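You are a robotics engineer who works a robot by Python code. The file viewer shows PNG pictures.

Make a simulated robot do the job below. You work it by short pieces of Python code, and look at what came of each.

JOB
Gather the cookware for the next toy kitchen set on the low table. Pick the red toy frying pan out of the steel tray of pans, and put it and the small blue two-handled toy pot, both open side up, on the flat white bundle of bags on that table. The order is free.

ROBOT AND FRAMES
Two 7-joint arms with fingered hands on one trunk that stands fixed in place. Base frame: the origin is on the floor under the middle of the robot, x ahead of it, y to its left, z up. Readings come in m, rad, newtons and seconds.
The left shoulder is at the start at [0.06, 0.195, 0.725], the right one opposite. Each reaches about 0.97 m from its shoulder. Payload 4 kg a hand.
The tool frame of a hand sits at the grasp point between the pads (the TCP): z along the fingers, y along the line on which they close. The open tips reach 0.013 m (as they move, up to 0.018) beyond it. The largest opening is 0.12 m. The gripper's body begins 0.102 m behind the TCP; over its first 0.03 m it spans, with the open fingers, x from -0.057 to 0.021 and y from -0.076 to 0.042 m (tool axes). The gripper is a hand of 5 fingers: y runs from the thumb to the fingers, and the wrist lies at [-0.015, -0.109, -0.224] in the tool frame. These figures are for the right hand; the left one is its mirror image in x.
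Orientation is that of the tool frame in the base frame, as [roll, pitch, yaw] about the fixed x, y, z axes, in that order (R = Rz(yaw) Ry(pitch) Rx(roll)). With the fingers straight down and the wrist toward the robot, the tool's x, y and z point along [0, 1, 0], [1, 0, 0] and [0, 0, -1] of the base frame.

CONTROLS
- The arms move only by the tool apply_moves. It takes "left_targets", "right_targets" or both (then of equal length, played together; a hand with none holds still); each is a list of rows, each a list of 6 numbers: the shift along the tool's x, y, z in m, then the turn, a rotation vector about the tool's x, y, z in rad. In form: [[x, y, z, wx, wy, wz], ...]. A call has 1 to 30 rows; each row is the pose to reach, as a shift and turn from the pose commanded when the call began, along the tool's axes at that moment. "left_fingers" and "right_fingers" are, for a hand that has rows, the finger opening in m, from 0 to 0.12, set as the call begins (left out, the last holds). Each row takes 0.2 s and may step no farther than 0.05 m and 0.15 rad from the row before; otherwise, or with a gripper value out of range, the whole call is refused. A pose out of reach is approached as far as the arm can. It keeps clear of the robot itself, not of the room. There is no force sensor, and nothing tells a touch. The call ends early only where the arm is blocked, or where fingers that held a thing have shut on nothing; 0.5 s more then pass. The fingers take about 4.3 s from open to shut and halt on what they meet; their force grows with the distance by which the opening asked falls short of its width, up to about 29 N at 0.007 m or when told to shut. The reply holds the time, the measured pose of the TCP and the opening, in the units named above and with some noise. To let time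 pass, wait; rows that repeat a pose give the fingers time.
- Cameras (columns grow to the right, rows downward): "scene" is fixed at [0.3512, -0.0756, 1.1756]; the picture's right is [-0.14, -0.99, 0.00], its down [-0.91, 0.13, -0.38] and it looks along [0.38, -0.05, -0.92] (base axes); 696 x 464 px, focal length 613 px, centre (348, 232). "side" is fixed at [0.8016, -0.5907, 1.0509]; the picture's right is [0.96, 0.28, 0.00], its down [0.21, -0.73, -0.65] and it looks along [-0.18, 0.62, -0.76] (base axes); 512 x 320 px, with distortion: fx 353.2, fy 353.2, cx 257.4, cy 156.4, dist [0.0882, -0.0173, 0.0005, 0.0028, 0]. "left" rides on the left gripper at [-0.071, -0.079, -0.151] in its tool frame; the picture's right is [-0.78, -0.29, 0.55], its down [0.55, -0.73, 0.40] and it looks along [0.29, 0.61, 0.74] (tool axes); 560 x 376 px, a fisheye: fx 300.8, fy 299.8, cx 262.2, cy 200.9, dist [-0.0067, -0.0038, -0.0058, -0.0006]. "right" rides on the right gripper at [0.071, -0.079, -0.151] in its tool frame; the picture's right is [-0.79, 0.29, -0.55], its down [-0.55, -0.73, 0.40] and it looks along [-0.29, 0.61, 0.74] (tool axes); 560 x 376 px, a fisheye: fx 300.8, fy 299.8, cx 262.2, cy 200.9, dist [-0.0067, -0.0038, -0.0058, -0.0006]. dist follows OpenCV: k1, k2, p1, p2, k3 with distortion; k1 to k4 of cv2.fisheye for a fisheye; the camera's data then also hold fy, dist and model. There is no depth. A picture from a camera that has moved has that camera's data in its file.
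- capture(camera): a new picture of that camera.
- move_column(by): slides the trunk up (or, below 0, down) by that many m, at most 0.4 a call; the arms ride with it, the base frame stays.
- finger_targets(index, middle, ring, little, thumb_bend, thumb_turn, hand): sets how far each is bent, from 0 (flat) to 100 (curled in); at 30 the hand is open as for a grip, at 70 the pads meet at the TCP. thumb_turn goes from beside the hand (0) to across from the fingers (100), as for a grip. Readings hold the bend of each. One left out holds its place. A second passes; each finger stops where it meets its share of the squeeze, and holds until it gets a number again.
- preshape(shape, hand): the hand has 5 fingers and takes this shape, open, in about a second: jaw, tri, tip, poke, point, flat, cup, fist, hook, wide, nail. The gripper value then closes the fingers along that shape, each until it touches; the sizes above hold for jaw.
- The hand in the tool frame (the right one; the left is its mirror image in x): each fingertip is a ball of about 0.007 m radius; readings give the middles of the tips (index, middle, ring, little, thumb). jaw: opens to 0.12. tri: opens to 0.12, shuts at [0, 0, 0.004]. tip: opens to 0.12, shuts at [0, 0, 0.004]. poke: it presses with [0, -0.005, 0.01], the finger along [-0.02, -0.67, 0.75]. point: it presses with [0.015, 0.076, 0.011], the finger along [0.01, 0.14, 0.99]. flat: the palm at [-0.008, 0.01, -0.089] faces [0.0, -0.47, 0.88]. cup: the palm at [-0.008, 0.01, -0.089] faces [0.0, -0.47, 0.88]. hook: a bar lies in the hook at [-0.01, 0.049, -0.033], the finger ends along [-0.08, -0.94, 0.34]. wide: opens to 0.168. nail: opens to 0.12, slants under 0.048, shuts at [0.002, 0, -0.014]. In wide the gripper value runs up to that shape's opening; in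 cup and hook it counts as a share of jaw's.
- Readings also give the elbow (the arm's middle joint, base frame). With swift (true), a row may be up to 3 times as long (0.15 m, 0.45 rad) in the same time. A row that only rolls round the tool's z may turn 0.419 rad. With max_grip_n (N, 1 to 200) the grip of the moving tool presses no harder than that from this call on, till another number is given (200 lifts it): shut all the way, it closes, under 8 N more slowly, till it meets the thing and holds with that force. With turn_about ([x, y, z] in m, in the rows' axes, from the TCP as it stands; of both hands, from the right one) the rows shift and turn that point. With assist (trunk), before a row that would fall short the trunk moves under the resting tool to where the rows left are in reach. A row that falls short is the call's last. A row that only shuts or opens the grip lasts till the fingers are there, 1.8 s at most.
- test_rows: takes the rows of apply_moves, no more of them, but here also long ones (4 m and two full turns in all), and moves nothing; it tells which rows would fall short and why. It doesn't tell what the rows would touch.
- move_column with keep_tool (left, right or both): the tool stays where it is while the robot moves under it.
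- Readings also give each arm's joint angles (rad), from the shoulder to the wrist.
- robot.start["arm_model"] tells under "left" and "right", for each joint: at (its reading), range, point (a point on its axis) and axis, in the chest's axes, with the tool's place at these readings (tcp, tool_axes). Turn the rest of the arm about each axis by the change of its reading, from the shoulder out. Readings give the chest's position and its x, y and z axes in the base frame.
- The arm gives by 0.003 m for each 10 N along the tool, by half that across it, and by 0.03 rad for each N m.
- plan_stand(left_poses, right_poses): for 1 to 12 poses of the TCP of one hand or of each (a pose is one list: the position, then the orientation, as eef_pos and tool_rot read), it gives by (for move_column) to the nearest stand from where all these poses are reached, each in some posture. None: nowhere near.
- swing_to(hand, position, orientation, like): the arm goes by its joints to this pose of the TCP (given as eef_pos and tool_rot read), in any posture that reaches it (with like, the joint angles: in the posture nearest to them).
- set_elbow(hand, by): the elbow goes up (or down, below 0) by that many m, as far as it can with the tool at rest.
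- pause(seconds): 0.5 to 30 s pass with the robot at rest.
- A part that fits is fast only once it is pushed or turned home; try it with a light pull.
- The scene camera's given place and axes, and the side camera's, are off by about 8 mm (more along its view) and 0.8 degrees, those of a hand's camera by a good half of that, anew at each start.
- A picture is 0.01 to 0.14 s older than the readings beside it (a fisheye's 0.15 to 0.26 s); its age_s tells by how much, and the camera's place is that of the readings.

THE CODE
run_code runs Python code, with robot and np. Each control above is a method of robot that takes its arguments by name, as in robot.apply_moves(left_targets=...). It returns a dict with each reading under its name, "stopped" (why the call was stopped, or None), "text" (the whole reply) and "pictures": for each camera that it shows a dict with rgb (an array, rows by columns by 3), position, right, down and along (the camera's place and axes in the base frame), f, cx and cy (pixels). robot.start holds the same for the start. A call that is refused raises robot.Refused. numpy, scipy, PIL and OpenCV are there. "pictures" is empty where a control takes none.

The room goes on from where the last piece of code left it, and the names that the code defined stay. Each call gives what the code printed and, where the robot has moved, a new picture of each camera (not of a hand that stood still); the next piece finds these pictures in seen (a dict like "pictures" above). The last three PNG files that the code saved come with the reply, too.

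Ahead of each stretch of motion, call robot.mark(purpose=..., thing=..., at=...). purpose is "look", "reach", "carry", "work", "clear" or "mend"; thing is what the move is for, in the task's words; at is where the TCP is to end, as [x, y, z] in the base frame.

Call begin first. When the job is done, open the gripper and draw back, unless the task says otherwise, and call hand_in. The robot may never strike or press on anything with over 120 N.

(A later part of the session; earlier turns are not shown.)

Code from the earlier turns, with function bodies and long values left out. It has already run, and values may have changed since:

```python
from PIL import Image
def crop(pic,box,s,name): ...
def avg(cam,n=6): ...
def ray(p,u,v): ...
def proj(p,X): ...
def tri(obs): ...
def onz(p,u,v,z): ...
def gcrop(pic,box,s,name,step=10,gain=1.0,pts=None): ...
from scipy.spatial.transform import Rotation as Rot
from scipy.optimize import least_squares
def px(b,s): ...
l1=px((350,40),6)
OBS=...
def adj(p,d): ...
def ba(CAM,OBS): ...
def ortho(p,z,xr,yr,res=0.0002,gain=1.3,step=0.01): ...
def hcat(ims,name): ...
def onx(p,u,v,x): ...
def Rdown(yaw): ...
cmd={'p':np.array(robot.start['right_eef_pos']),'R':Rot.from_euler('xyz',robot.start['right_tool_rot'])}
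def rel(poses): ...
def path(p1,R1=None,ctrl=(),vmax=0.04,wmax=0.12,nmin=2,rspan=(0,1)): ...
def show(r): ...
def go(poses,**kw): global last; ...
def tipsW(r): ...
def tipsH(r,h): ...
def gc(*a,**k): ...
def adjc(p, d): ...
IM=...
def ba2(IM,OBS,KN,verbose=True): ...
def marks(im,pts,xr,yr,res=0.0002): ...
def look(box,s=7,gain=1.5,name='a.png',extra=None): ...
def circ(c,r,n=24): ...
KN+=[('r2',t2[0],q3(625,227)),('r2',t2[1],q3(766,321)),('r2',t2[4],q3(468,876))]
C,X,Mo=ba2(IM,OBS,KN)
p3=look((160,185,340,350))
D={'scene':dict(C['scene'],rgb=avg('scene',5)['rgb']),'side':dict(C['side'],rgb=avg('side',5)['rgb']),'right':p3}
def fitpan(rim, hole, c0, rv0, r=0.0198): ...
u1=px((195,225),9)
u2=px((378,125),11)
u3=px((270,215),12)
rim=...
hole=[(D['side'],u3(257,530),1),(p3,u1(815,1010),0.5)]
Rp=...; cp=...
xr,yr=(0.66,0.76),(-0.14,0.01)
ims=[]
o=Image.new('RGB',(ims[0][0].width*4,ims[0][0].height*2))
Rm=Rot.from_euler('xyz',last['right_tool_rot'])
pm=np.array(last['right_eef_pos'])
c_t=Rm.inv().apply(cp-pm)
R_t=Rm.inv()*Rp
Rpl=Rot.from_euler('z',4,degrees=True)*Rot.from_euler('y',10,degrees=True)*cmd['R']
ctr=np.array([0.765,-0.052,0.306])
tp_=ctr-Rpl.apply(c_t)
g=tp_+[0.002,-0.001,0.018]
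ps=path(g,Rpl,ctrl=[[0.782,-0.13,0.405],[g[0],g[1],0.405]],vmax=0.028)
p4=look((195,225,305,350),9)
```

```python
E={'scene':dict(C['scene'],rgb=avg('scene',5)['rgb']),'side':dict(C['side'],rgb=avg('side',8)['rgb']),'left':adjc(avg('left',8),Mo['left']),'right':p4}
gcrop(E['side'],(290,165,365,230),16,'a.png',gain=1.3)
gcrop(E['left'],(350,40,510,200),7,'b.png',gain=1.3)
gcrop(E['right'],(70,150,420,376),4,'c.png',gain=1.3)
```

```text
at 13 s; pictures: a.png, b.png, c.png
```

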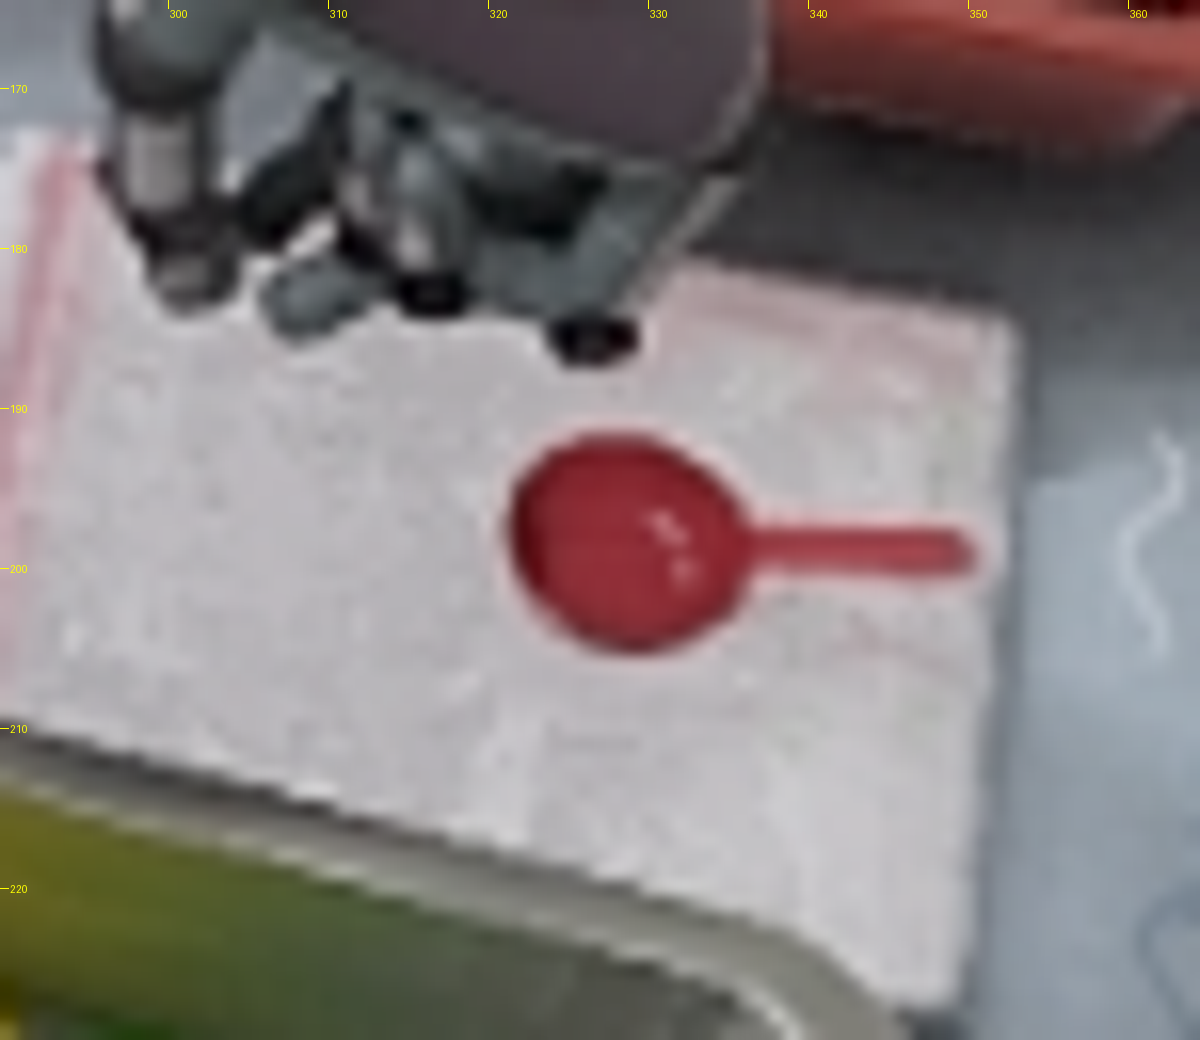

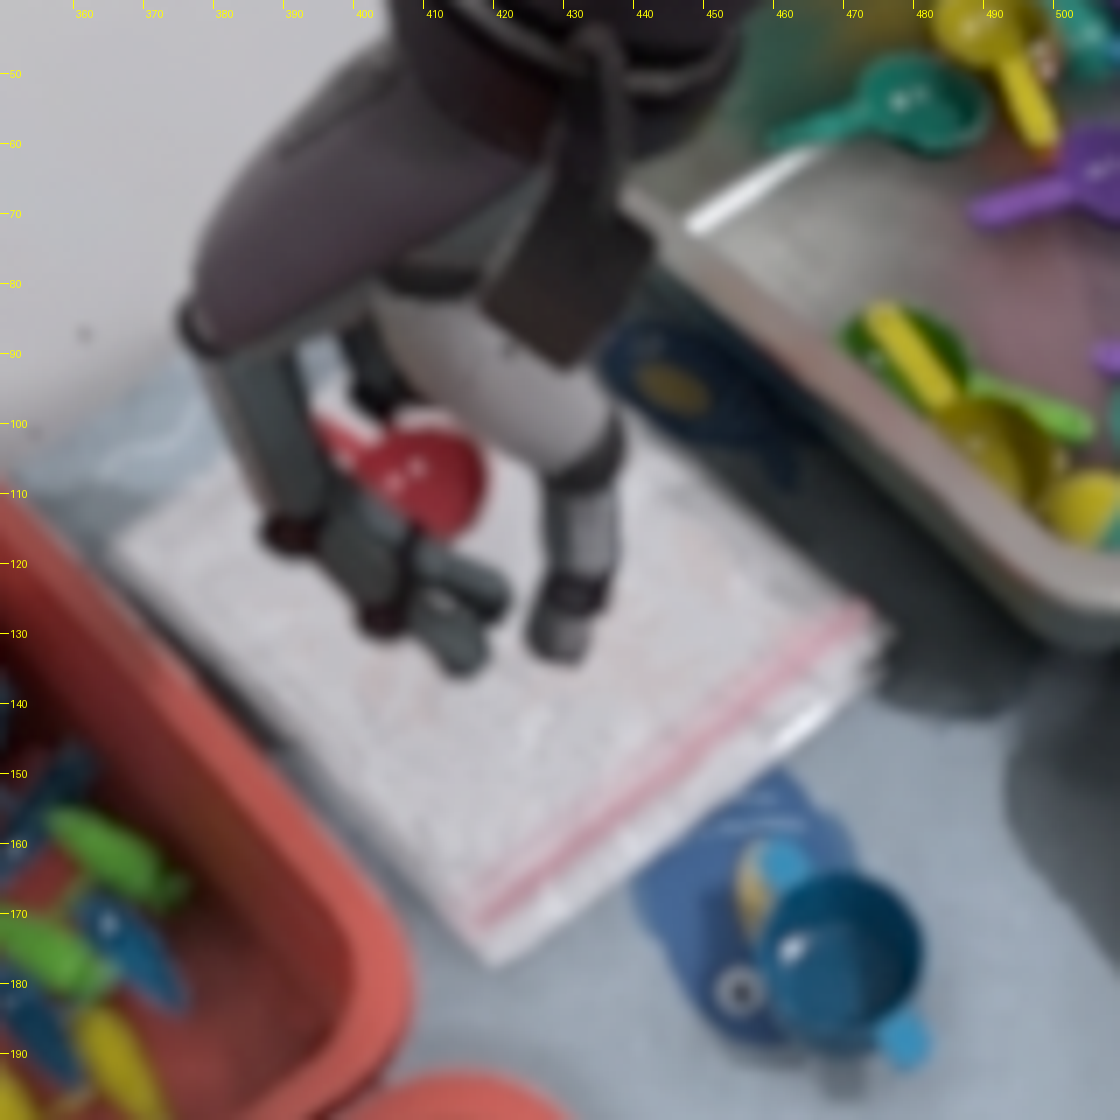

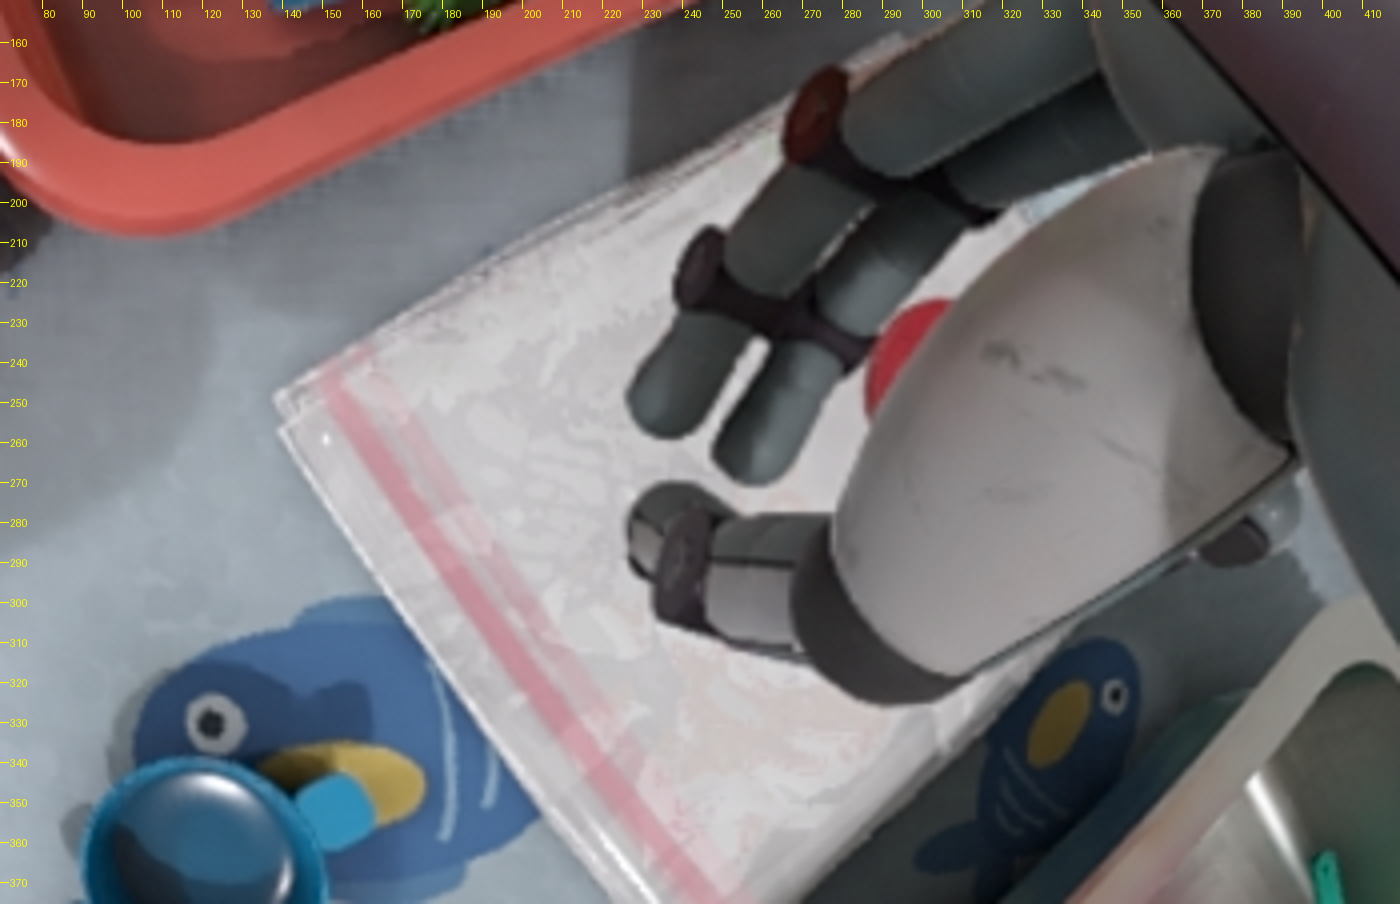

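```python
v1=px((290,165),16);v2=px((350,40),7);v3=px((70,150),4)
print('pan',tri([(E['side'],*v1(630,535)),(E['left'],*v2(420,482))]), 'tip',onz(E['side'],*v1(975,555),0.303))
IM['r4']=(avg('right',2),'right')
OBS['potfar']['r4']=v3(334,812)
OBS['fin2']['r4']=v3(1058,723)
OBS['eye']=dict(left=l1(637,852),r4=v3(213,723))
OBS['tealtip']['r4']=v3(1325,868)
C,X,Mo=ba2(IM,OBS,KN,False)
for n in['potfar','potnear','fin2','eye','NL','NR','FL','FR']:print(n,X[n].round(4),{c:(proj(C[c],X[n])[0]-uv).round(1).tolist() for c,uv in OBS[n].items()})
xr,yr=(0.62,0.84),(-0.03,0.09)
for z,nm in((0.335,'a.png'),(0.345,'b.png')):
    hcat([ortho(C[c],z,xr,yr,res=0.0004,step=0.02) for c in('scene','side','left','r4')],nm)
Rq=Rdown(72)
print(robot.test_rows(right_targets=rel([(np.array(p),Rq) for p in([0.665,-0.062,0.345],[0.665,-0.062,0.30],[0.69,-0.062,0.335],[0.76,-0.068,0.33],[0.76,-0.068,0.306],[0.75,-0.068,0.37])]))['text'])
```

```text
pan (array([ 0.83244943, -0.06575083,  0.30374765]), [[-0.0, 0.0], [-0.0, 0.0]]) tip [ 0.88462964 -0.05405423  0.303     ]
potfar [ 0.6899 -0.064   0.3051] {'scene': [0.3, -0.1], 'left': [-0.2, -0.3], 'side': [0.1, 0.7], 'right': [-0.1, 0.2], 'r1': [0.3, -0.5], 'r4': [-0.9, 0.1]}
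potnear [ 0.6401 -0.0599  0.3037] {'scene': [-0.0, 0.2], 'left': [0.0, -0.0], 'side': [-0.0, 0.1], 'right': [0.1, -0.2]}
fin2 [ 0.8245 -0.1475  0.2845] {'left': [-0.1, -0.3], 'scene': [0.1, 0.2], 'r4': [-0.2, -0.2]}
eye [ 0.6806 -0.0444  0.2802] {'left': [-0.2, 0.0], 'r4': [0.0, 0.2]}
NL [7.195e-01 2.000e-04 2.868e-01] {'scene': [0.2, -0.3], 'left': [0.1, 0.1], 'side': [0.3, 0.1], 'right': [-0.4, 0.2], 'r1': [-0.0, -0.2]}
NR [ 0.7256 -0.1352  0.2895] {'scene': [-0.1, -0.2], 'left': [0.1, 0.1]}
FL [0.8885 0.0051 0.2881] {'scene': [-0.1, 0.0], 'left': [0.2, 0.2], 'side': [-0.1, -0.0], 'right': [-0.2, -0.5], 'r1': [0.7, 0.5]}
FR [ 0.8919 -0.1269  0.2894] {'scene': [-0.2, -0.4], 'left': [0.1, -0.1], 'side': [-0.2, 0.1], 'r1': [-0.5, 0.2]}
every row is in reach
right fingertips at the last pose, as now bent (base frame): [[0.743, -0.063, 0.365], [0.76, -0.067, 0.365], [0.77, -0.085, 0.436], [0.783, -0.089, 0.444], [0.747, -0.078, 0.366]]
at 13 s; pictures: scene, side, a.png, b.png
```

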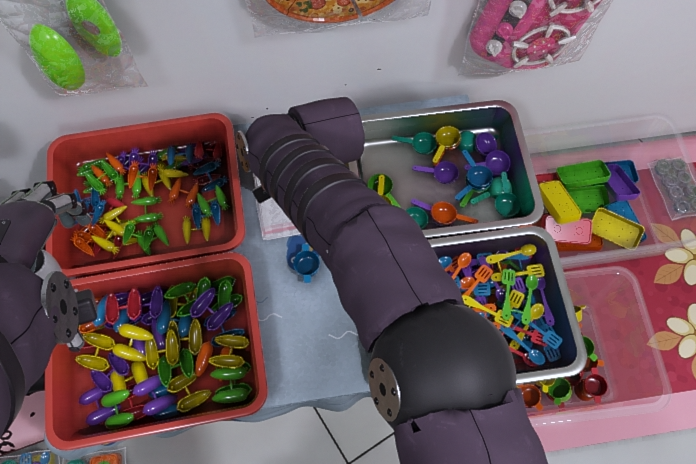

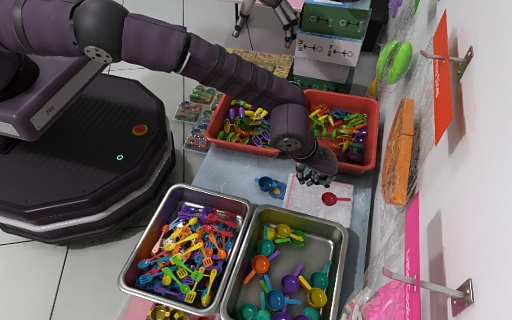

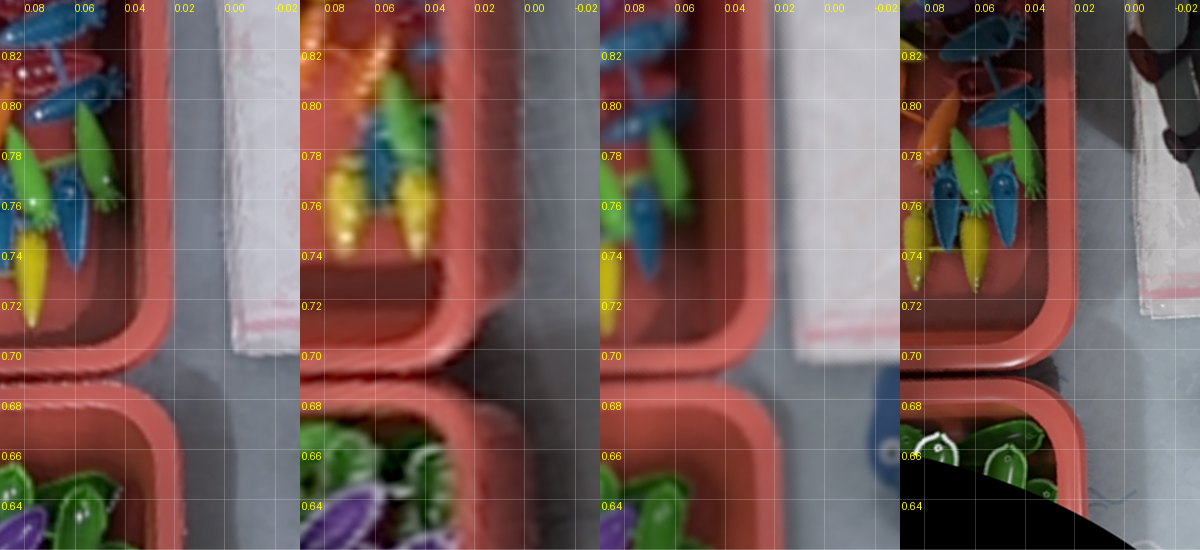

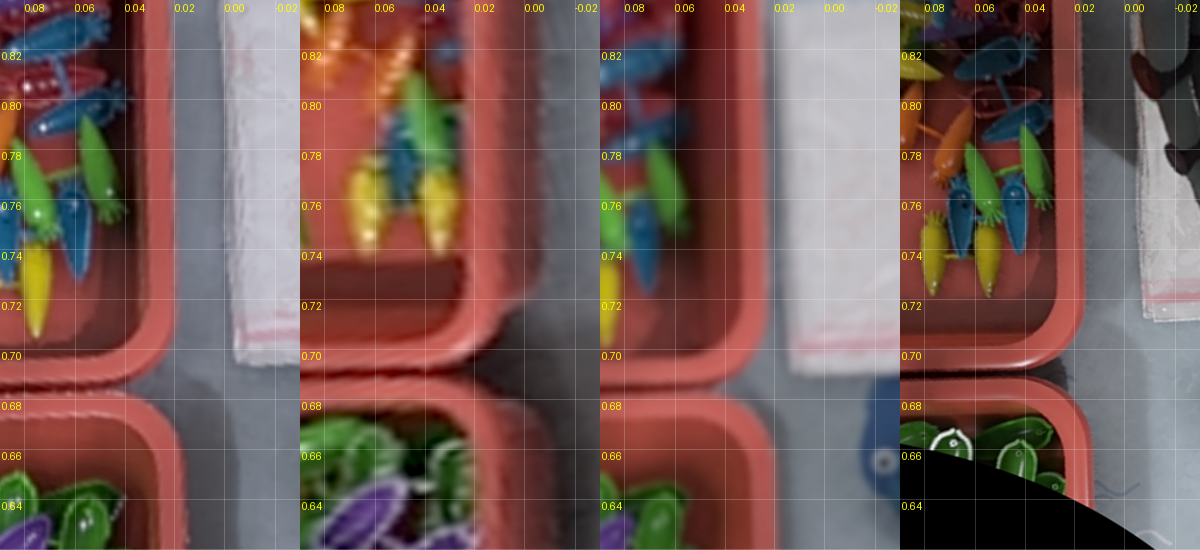

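```python
robot.mark(purpose="reach",thing="small blue two-handled toy pot",at=[0.665,-0.061,0.30])
ps=path([0.6665,-0.0615,0.335],Rdown(74),ctrl=[[0.735,-0.06,0.36],[0.667,-0.062,0.37]],vmax=0.02,wmax=0.11)
r=go(ps,right_fingers=0.056)
potc=(X['potfar']+X['potnear'])/2
p5=look((150,190,330,370),6,extra=circ(potc,0.019))
```

```text
t 16.0
stopped None
right_eef_pos [0.6671, -0.063, 0.3339]
right_tool_rot [-3.14, 0.001, 2.861]
right_width 0.054
right_shape tri
right_bend [51.0, 52.0, 95.0, 96.0, 52.0, 100.0]
right_fingertips [[0.009, 0.0356, 0.0054], [-0.0084, 0.0345, 0.0051], [-0.0245, -0.0101, -0.0658], [-0.0371, -0.0094, -0.0741], [-0.0002, -0.0361, 0.0037]]
right_elbow [0.3966, -0.2831, 0.7941]
right_joint angles [0.22, 1.203, 0.424, 1.339, -0.236, 0.49, -1.21]
chest position [0.0011, -0.0007, 0.7245]
at 16 s; pictures: scene, right, side, a.png
```

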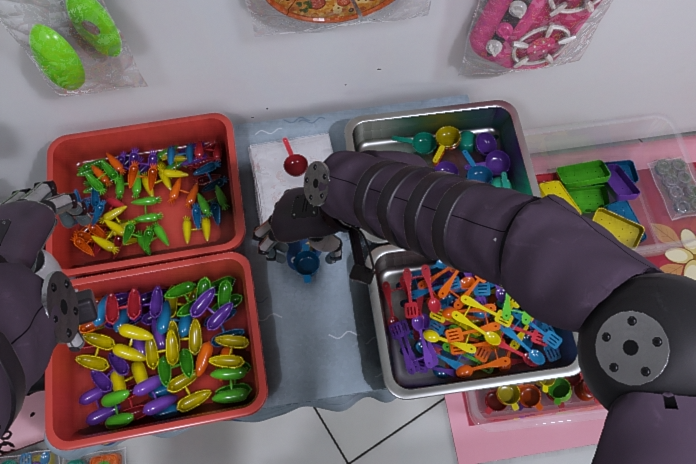

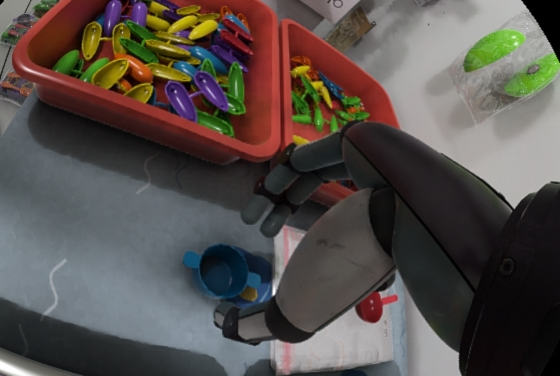

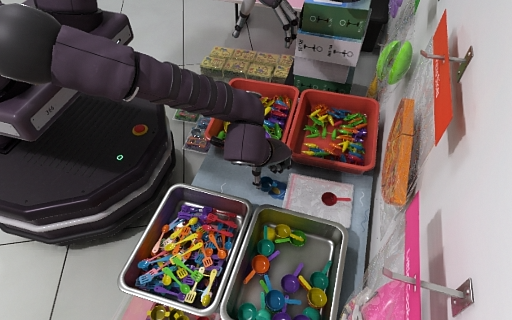

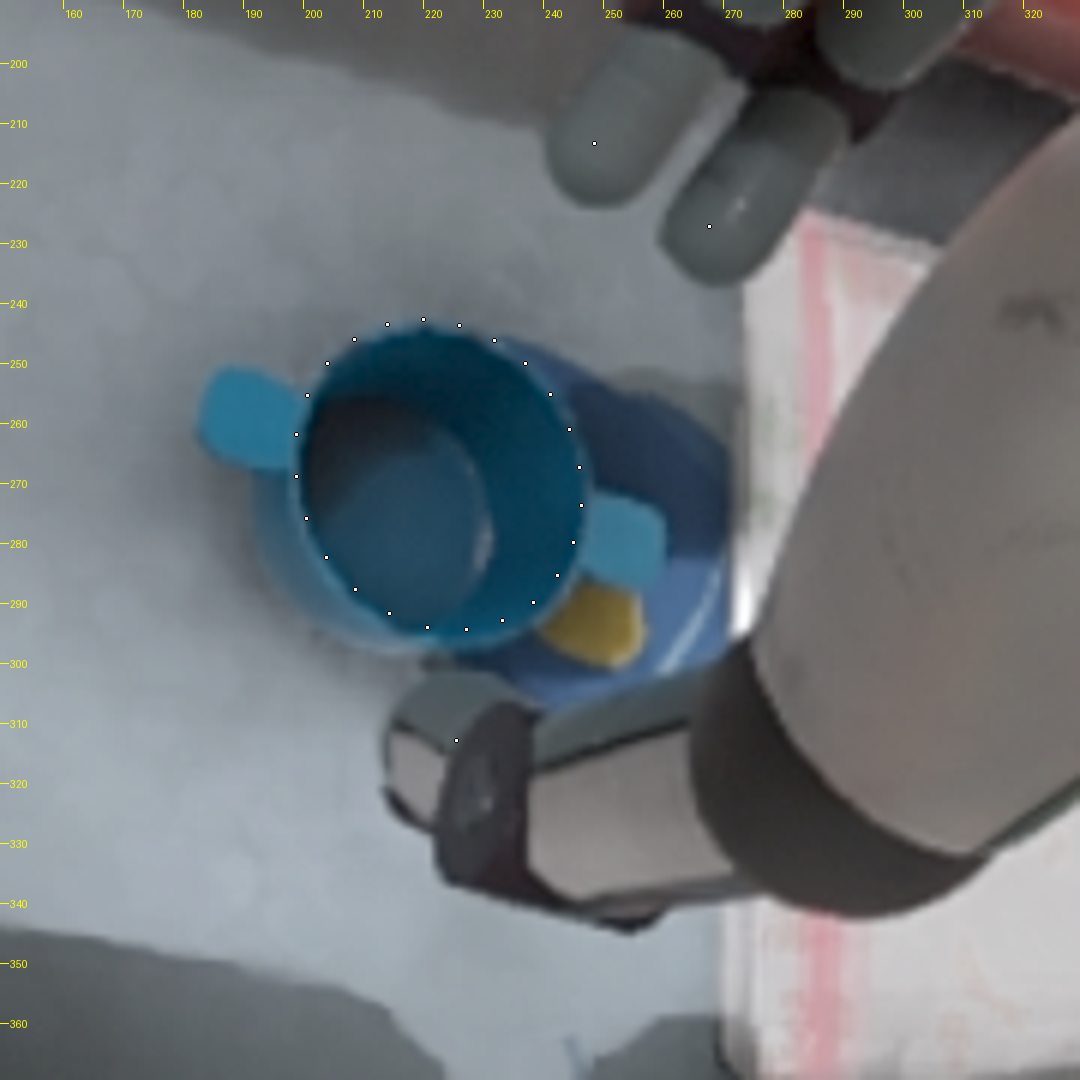

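```python
F={'scene':dict(C['scene'],rgb=avg('scene',5)['rgb']),'side':dict(C['side'],rgb=avg('side',5)['rgb'])}
hcat([gc(F['scene'],(245,125,340,195),8,gain=1.2),gc(p5,(345,275,410,345),8,gain=1.2)],'a.png')
pc2=onz(p5,*px((150,190),6)(442,484),0.3045);print(pc2,potc)
gcrop(p5,(175,235,270,315),11,'b.png',gain=1.5,pts=proj(p5,np.r_[circ(pc2,0.0198),circ(pc2-[0,0,0.022],0.017)]))
print(cmd['p'],last['right_eef_pos'])
```

```text
[ 0.66485198 -0.06341226  0.3045    ] [ 0.66499159 -0.06190559  0.30438545]
[ 0.6665 -0.0615  0.335 ] [0.6671, -0.063, 0.3339]
at 16 s; pictures: a.png, b.png
```

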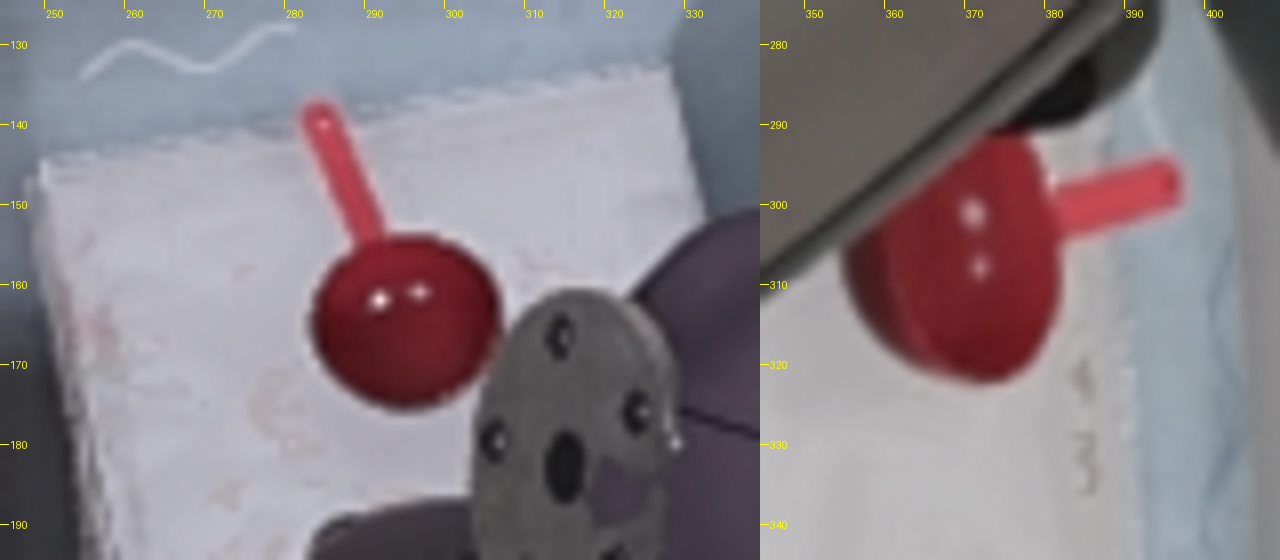

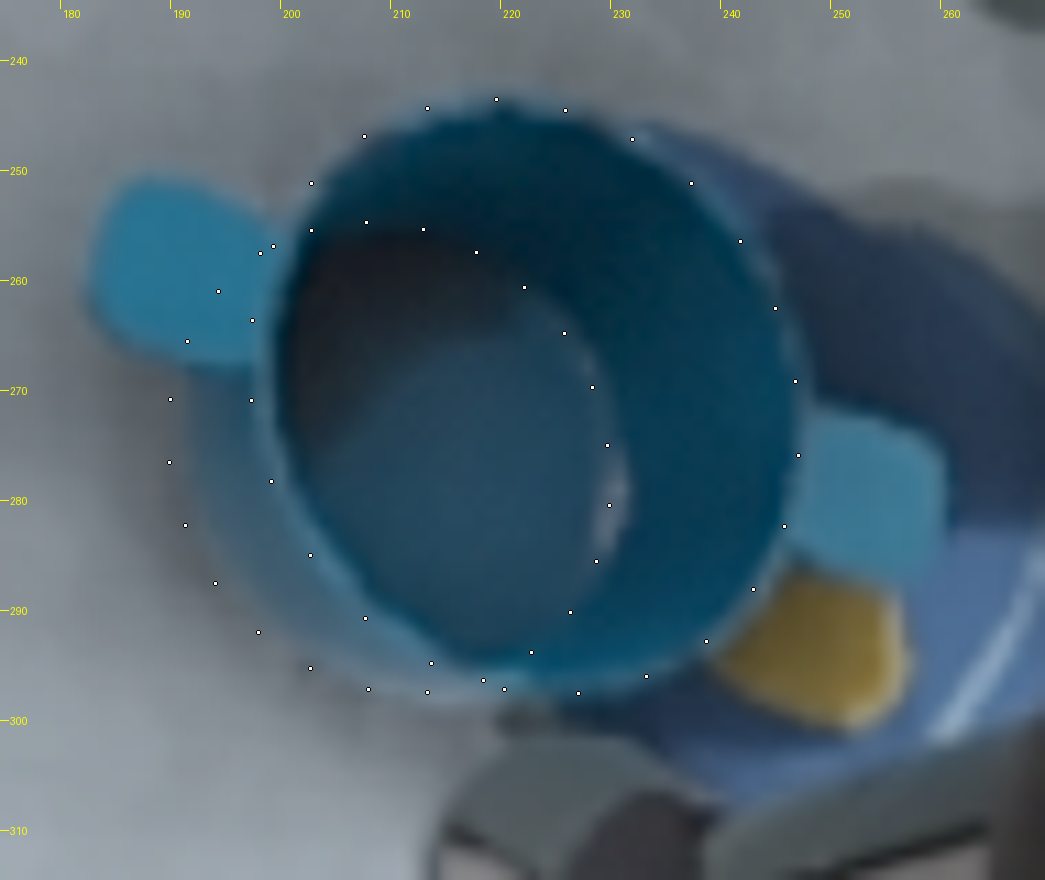

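```python
r=go(path([0.665,-0.0604,0.302],vmax=0.012))
r=go([(cmd['p'],cmd['R'])],right_fingers=0.0,max_grip_n=2)
p6=look((180,200,320,345),7,extra=circ(pc2,0.0198))
```

```text
t 17.4
stopped None
right_eef_pos [0.6653, -0.0608, 0.2999]
right_tool_rot [-3.138, 0.001, 2.861]
right_width 0.054
right_shape tri
right_bend [51.0, 52.0, 95.0, 96.0, 52.0, 100.0]
right_fingertips [[0.009, 0.0356, 0.0054], [-0.0084, 0.0345, 0.0051], [-0.0245, -0.0101, -0.0658], [-0.0371, -0.0094, -0.0741], [-0.0002, -0.0361, 0.0037]]
right_elbow [0.3992, -0.2776, 0.7707]
right_joint angles [0.23, 1.272, 0.422, 1.297, -0.253, 0.468, -1.23]
chest position [0.0011, -0.0007, 0.7245]
t 18.9
stopped None
right_eef_pos [0.6652, -0.0606, 0.2998]
right_tool_rot [-3.138, -0.001, 2.861]
right_width 0.0303
right_shape tri
right_bend [62.0, 61.0, 97.0, 98.0, 58.0, 100.0]
right_fingertips [[0.009, 0.018, 0.0046], [-0.0097, 0.0213, 0.0051], [-0.0236, -0.0103, -0.0687], [-0.0377, -0.0102, -0.076], [-0.0002, -0.0286, 0.0038]]
right_elbow [0.3992, -0.2776, 0.7707]
right_joint angles [0.23, 1.272, 0.422, 1.299, -0.253, 0.468, -1.23]
chest position [0.0011, -0.0007, 0.7245]
at 19 s; pictures: scene, right, side, a.png
```

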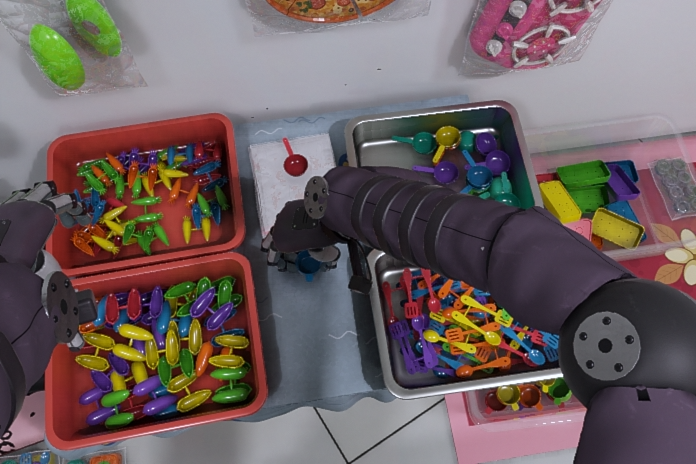

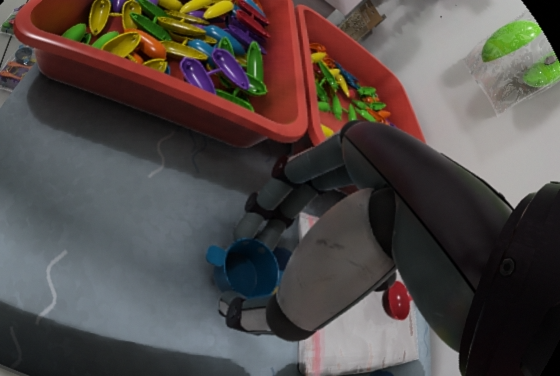

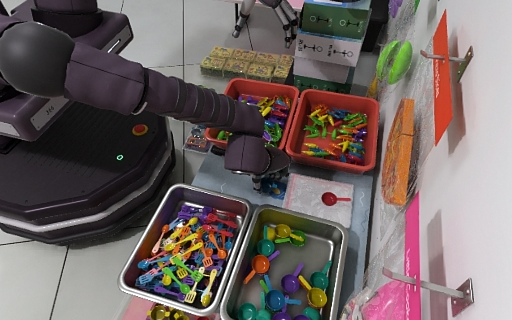

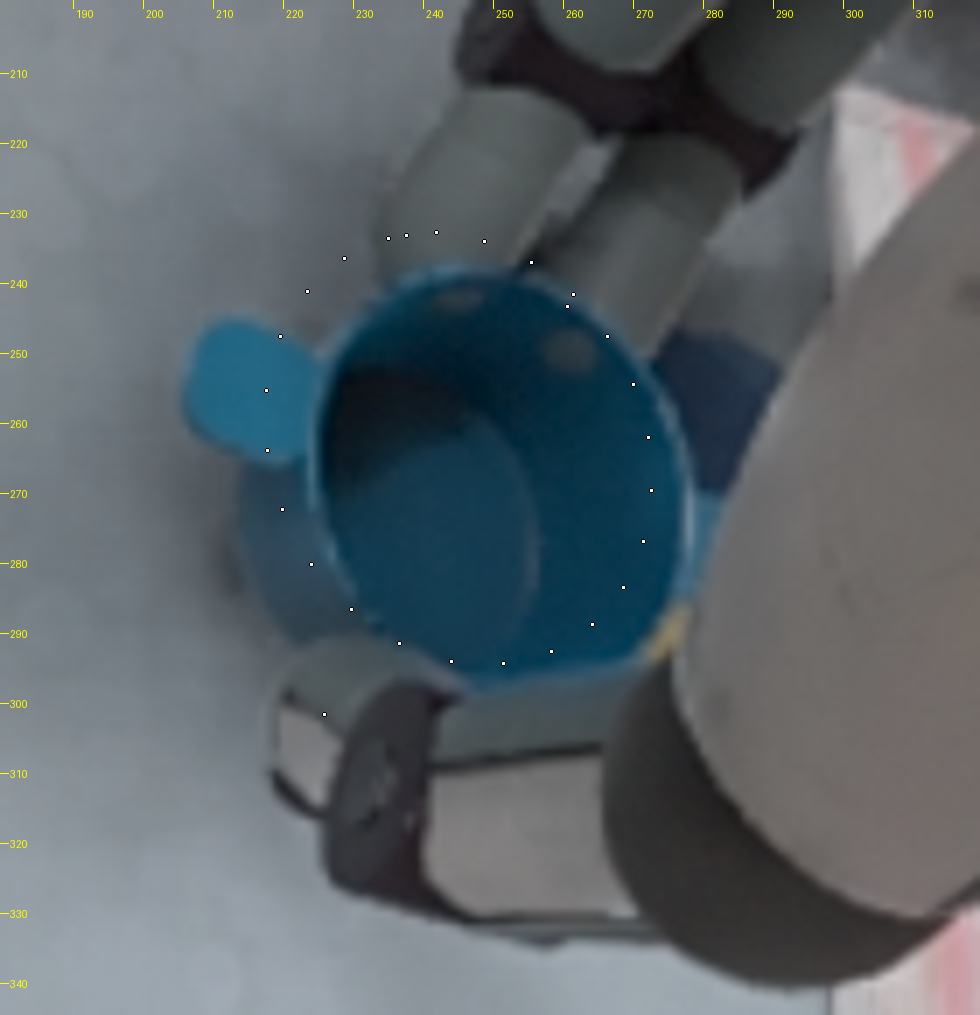

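```python
p0=cmd['p'].copy();g=p0+[0.097,-0.002,0.0072]
robot.mark(purpose="carry",thing="small blue two-handled toy pot",at=g.round(3).tolist())
ps=path(g,ctrl=[p0+[0,0,0.042],g+[0,0,0.035]],vmax=0.017)
print(np.array([p for p,_ in ps]).round(3))
r=go(ps)
p7=look((180,200,320,345),7)
G={'scene':dict(C['scene'],rgb=avg('scene',5)['rgb']),'side':dict(C['side'],rgb=avg('side',8)['rgb']),'left':adjc(avg('left',8),Mo['left'])}
hcat([gc(G['side'],(275,160,360,230),8,gain=1.3),gc(G['left'],(370,85,480,185),6,gain=1.3)],'b.png')
```

```text
[[ 0.665 -0.06   0.305]
 [ 0.667 -0.06   0.313]
 [ 0.675 -0.061  0.322]
 [ 0.687 -0.061  0.329]
 [ 0.703 -0.061  0.333]
 [ 0.72  -0.062  0.334]
 [ 0.736 -0.062  0.332]
 [ 0.75  -0.062  0.327]
 [ 0.759 -0.062  0.319]
 [ 0.762 -0.062  0.312]
 [ 0.762 -0.062  0.309]]
t 21.7
stopped None
right_eef_pos [0.7626, -0.0639, 0.3089]
right_tool_rot [-3.14, 0.002, 2.862]
right_width 0.0302
right_shape tri
right_bend [62.0, 61.0, 97.0, 98.0, 58.0, 100.0]
right_fingertips [[0.009, 0.018, 0.0046], [-0.0097, 0.0213, 0.0051], [-0.0237, -0.0085, -0.0704], [-0.0361, -0.0098, -0.0775], [-0.0002, -0.0286, 0.0038]]
right_elbow [0.4109, -0.1996, 0.6806]
right_joint angles [0.12, 1.604, 0.604, 0.513, -0.387, 0.916, -1.286]
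chest position [0.0012, -0.0006, 0.7245]
at 22 s; pictures: scene, right, side, a.png, b.png
```

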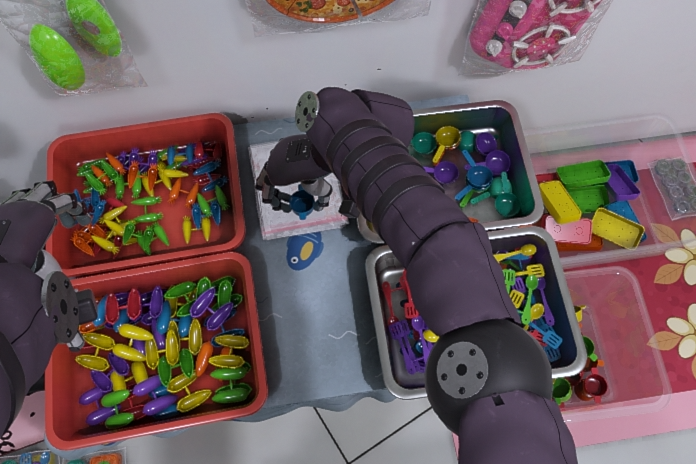

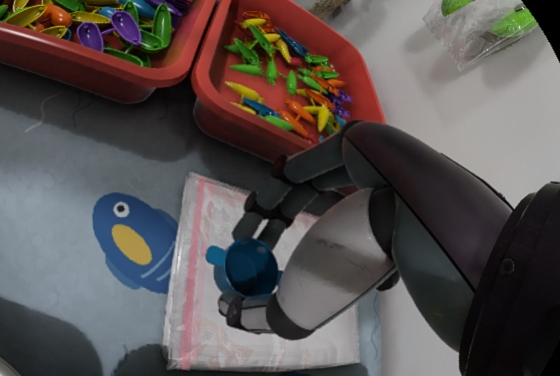

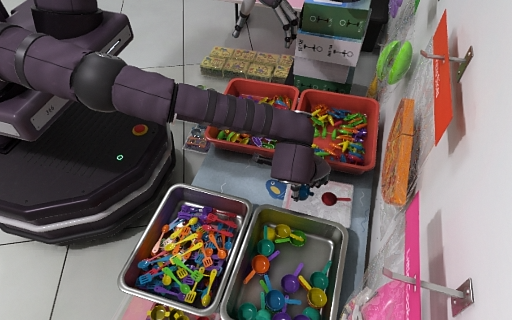

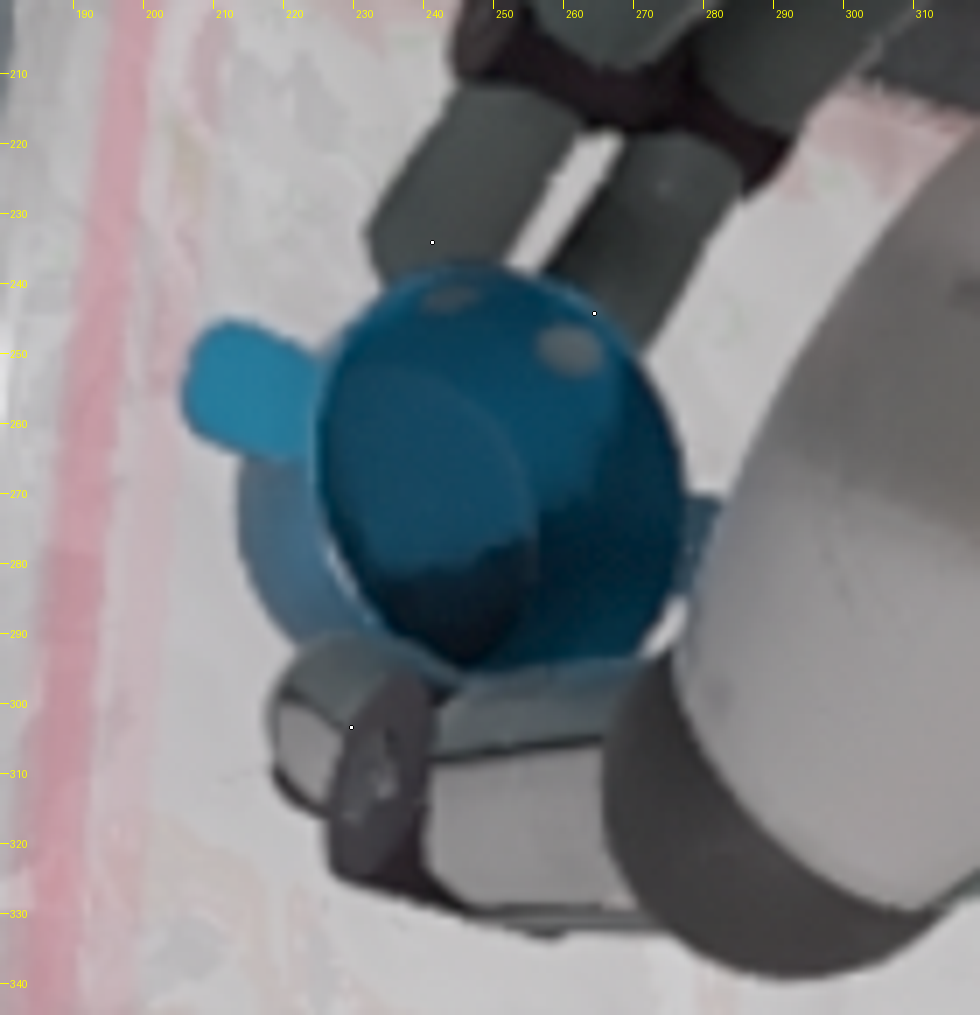

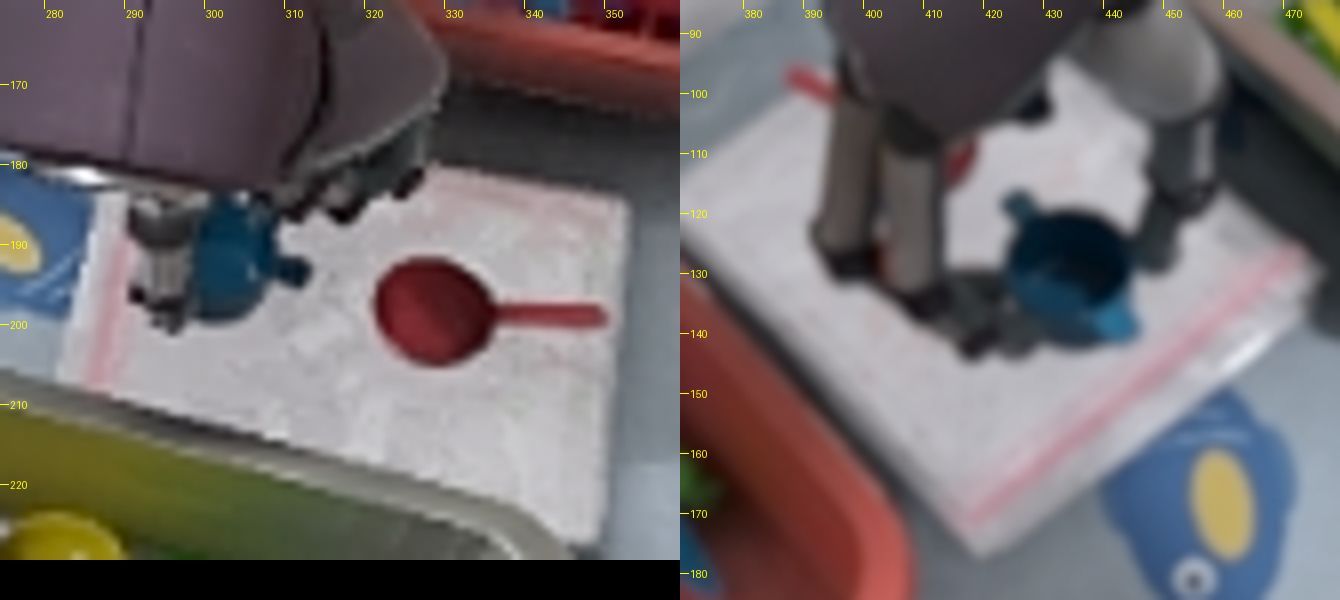

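```python
p0=cmd['p'].copy()
r=go([(p0+[0,0,-0.002],cmd['R']),(p0+[0,0,-0.003],cmd['R'])])
end=[0.58,-0.30,0.52]
robot.mark(purpose="clear",thing="small blue two-handled toy pot",at=end)
r=go([(cmd['p'],cmd['R'])],right_fingers=0.058)
if r['right_width']>0.05:
    p0=cmd['p'].copy()
    ps=path(end,Rdown(15),ctrl=[p0+[0,0,0.09],p0+[-0.01,0,0.18]],vmax=0.04,rspan=(0.2,1))
    print(np.array([p for p,_ in ps]).round(3))
    r=go(ps)
```

```text
t 23.5
stopped None
right_eef_pos [0.7603, -0.0636, 0.3036]
right_tool_rot [-3.14, 0.004, 2.862]
right_width 0.0303
right_shape tri
right_bend [63.0, 61.0, 97.0, 98.0, 58.0, 100.0]
right_fingertips [[0.009, 0.018, 0.0046], [-0.0097, 0.0213, 0.0051], [-0.0237, -0.0085, -0.0704], [-0.0361, -0.0098, -0.0775], [0.0009, -0.0265, 0.0024]]
right_elbow [0.4112, -0.1975, 0.675]
right_joint angles [0.122, 1.611, 0.604, 0.51, -0.387, 0.915, -1.29]
chest position [0.0012, -0.0006, 0.7245]
t 24.6
stopped None
right_eef_pos [0.7604, -0.0634, 0.3036]
right_tool_rot [-3.14, 0.004, 2.862]
right_width 0.0589
right_shape tri
right_bend [51.0, 51.0, 95.0, 96.0, 50.0, 100.0]
right_fingertips [[0.0085, 0.0364, 0.0044], [-0.0078, 0.0362, 0.0046], [-0.0239, -0.0094, -0.0664], [-0.0376, -0.0093, -0.074], [0.0002, -0.0372, 0.0041]]
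right_elbow [0.4121, -0.1989, 0.6746]
right_joint angles [0.122, 1.614, 0.606, 0.503, -0.389, 0.918, -1.292]
chest position [0.0012, -0.0006, 0.7245]
[[ 0.762 -0.062  0.31 ]
 [ 0.762 -0.062  0.322]
 [ 0.761 -0.063  0.34 ]
 [ 0.759 -0.065  0.364]
 [ 0.754 -0.07   0.392]
 [ 0.744 -0.082  0.42 ]
 [ 0.728 -0.101  0.444]
 [ 0.71  -0.125  0.464]
 [ 0.69  -0.151  0.48 ]
 [ 0.669 -0.179  0.491]
 [ 0.649 -0.205  0.5  ]
 [ 0.631 -0.231  0.507]
 [ 0.614 -0.253  0.512]
 [ 0.6   -0.272  0.516]
 [ 0.589 -0.287  0.518]
 [ 0.582 -0.297  0.52 ]
 [ 0.58  -0.3    0.52 ]]
t 29.1
stopped None
right_eef_pos [0.5811, -0.3011, 0.5208]
right_tool_rot [3.136, 0.003, 1.833]
right_width 0.0588
right_shape tri
right_bend [51.0, 51.0, 95.0, 96.0, 50.0, 100.0]
right_fingertips [[0.0085, 0.0364, 0.0044], [-0.0078, 0.0362, 0.0046], [-0.0239, -0.0094, -0.0664], [-0.0379, -0.0104, -0.0723], [0.0002, -0.0372, 0.0041]]
right_elbow [0.2345, -0.3158, 1.0089]
right_joint angles [0.068, 0.408, -0.105, 2.014, 0.051, 0.08, -0.574]
chest position [0.0007, -0.001, 0.7245]
at 29 s; pictures: scene, right, side
```

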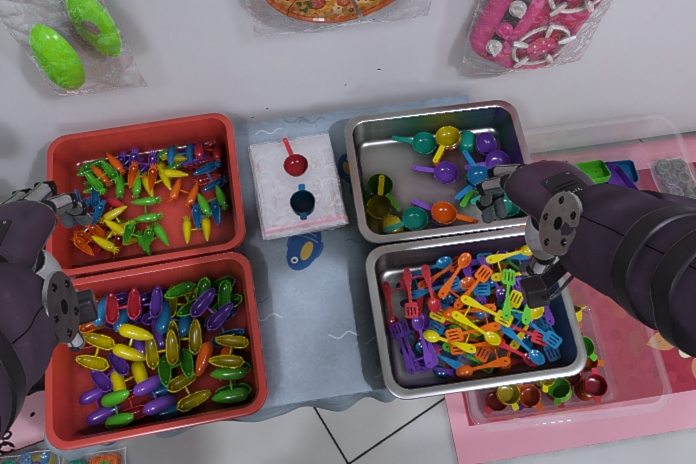

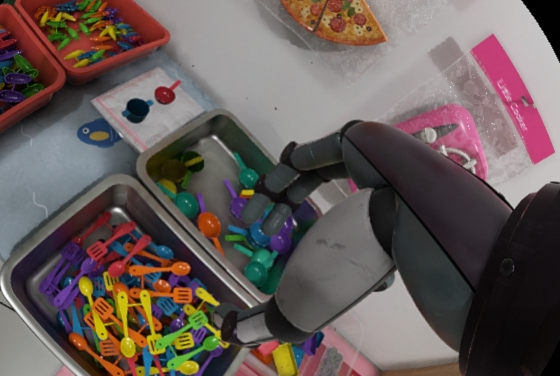

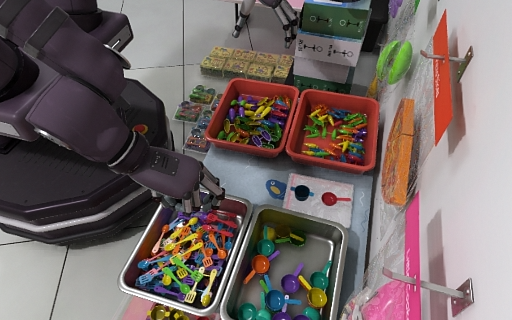

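```python
H={'scene':dict(C['scene'],rgb=avg('scene',6)['rgb']),'side':dict(C['side'],rgb=avg('side',8)['rgb']),'right':adjc(avg('right',6),Mo['right'])}
xr,yr=(0.68,0.89),(-0.41,-0.15)
hcat([ortho(p,0.302,xr,yr,res=0.00036,gain=1.8,step=0.02) for p in(C['side'],H['side'])],'a.png')
xr,yr=(0.68,0.84),(-0.32,-0.15)
hcat([ortho(p,0.302,xr,yr,res=0.00025,gain=1.8,step=0.02) for p in(C['scene'],H['scene'])],'b.png')
hcat([gc(H['scene'],(240,125,355,245),6,gain=1.3),gc(H['right'],(85,58,210,160),7,gain=1.4)],'c.png')
```

```text
at 29 s; pictures: a.png, b.png, c.png
```

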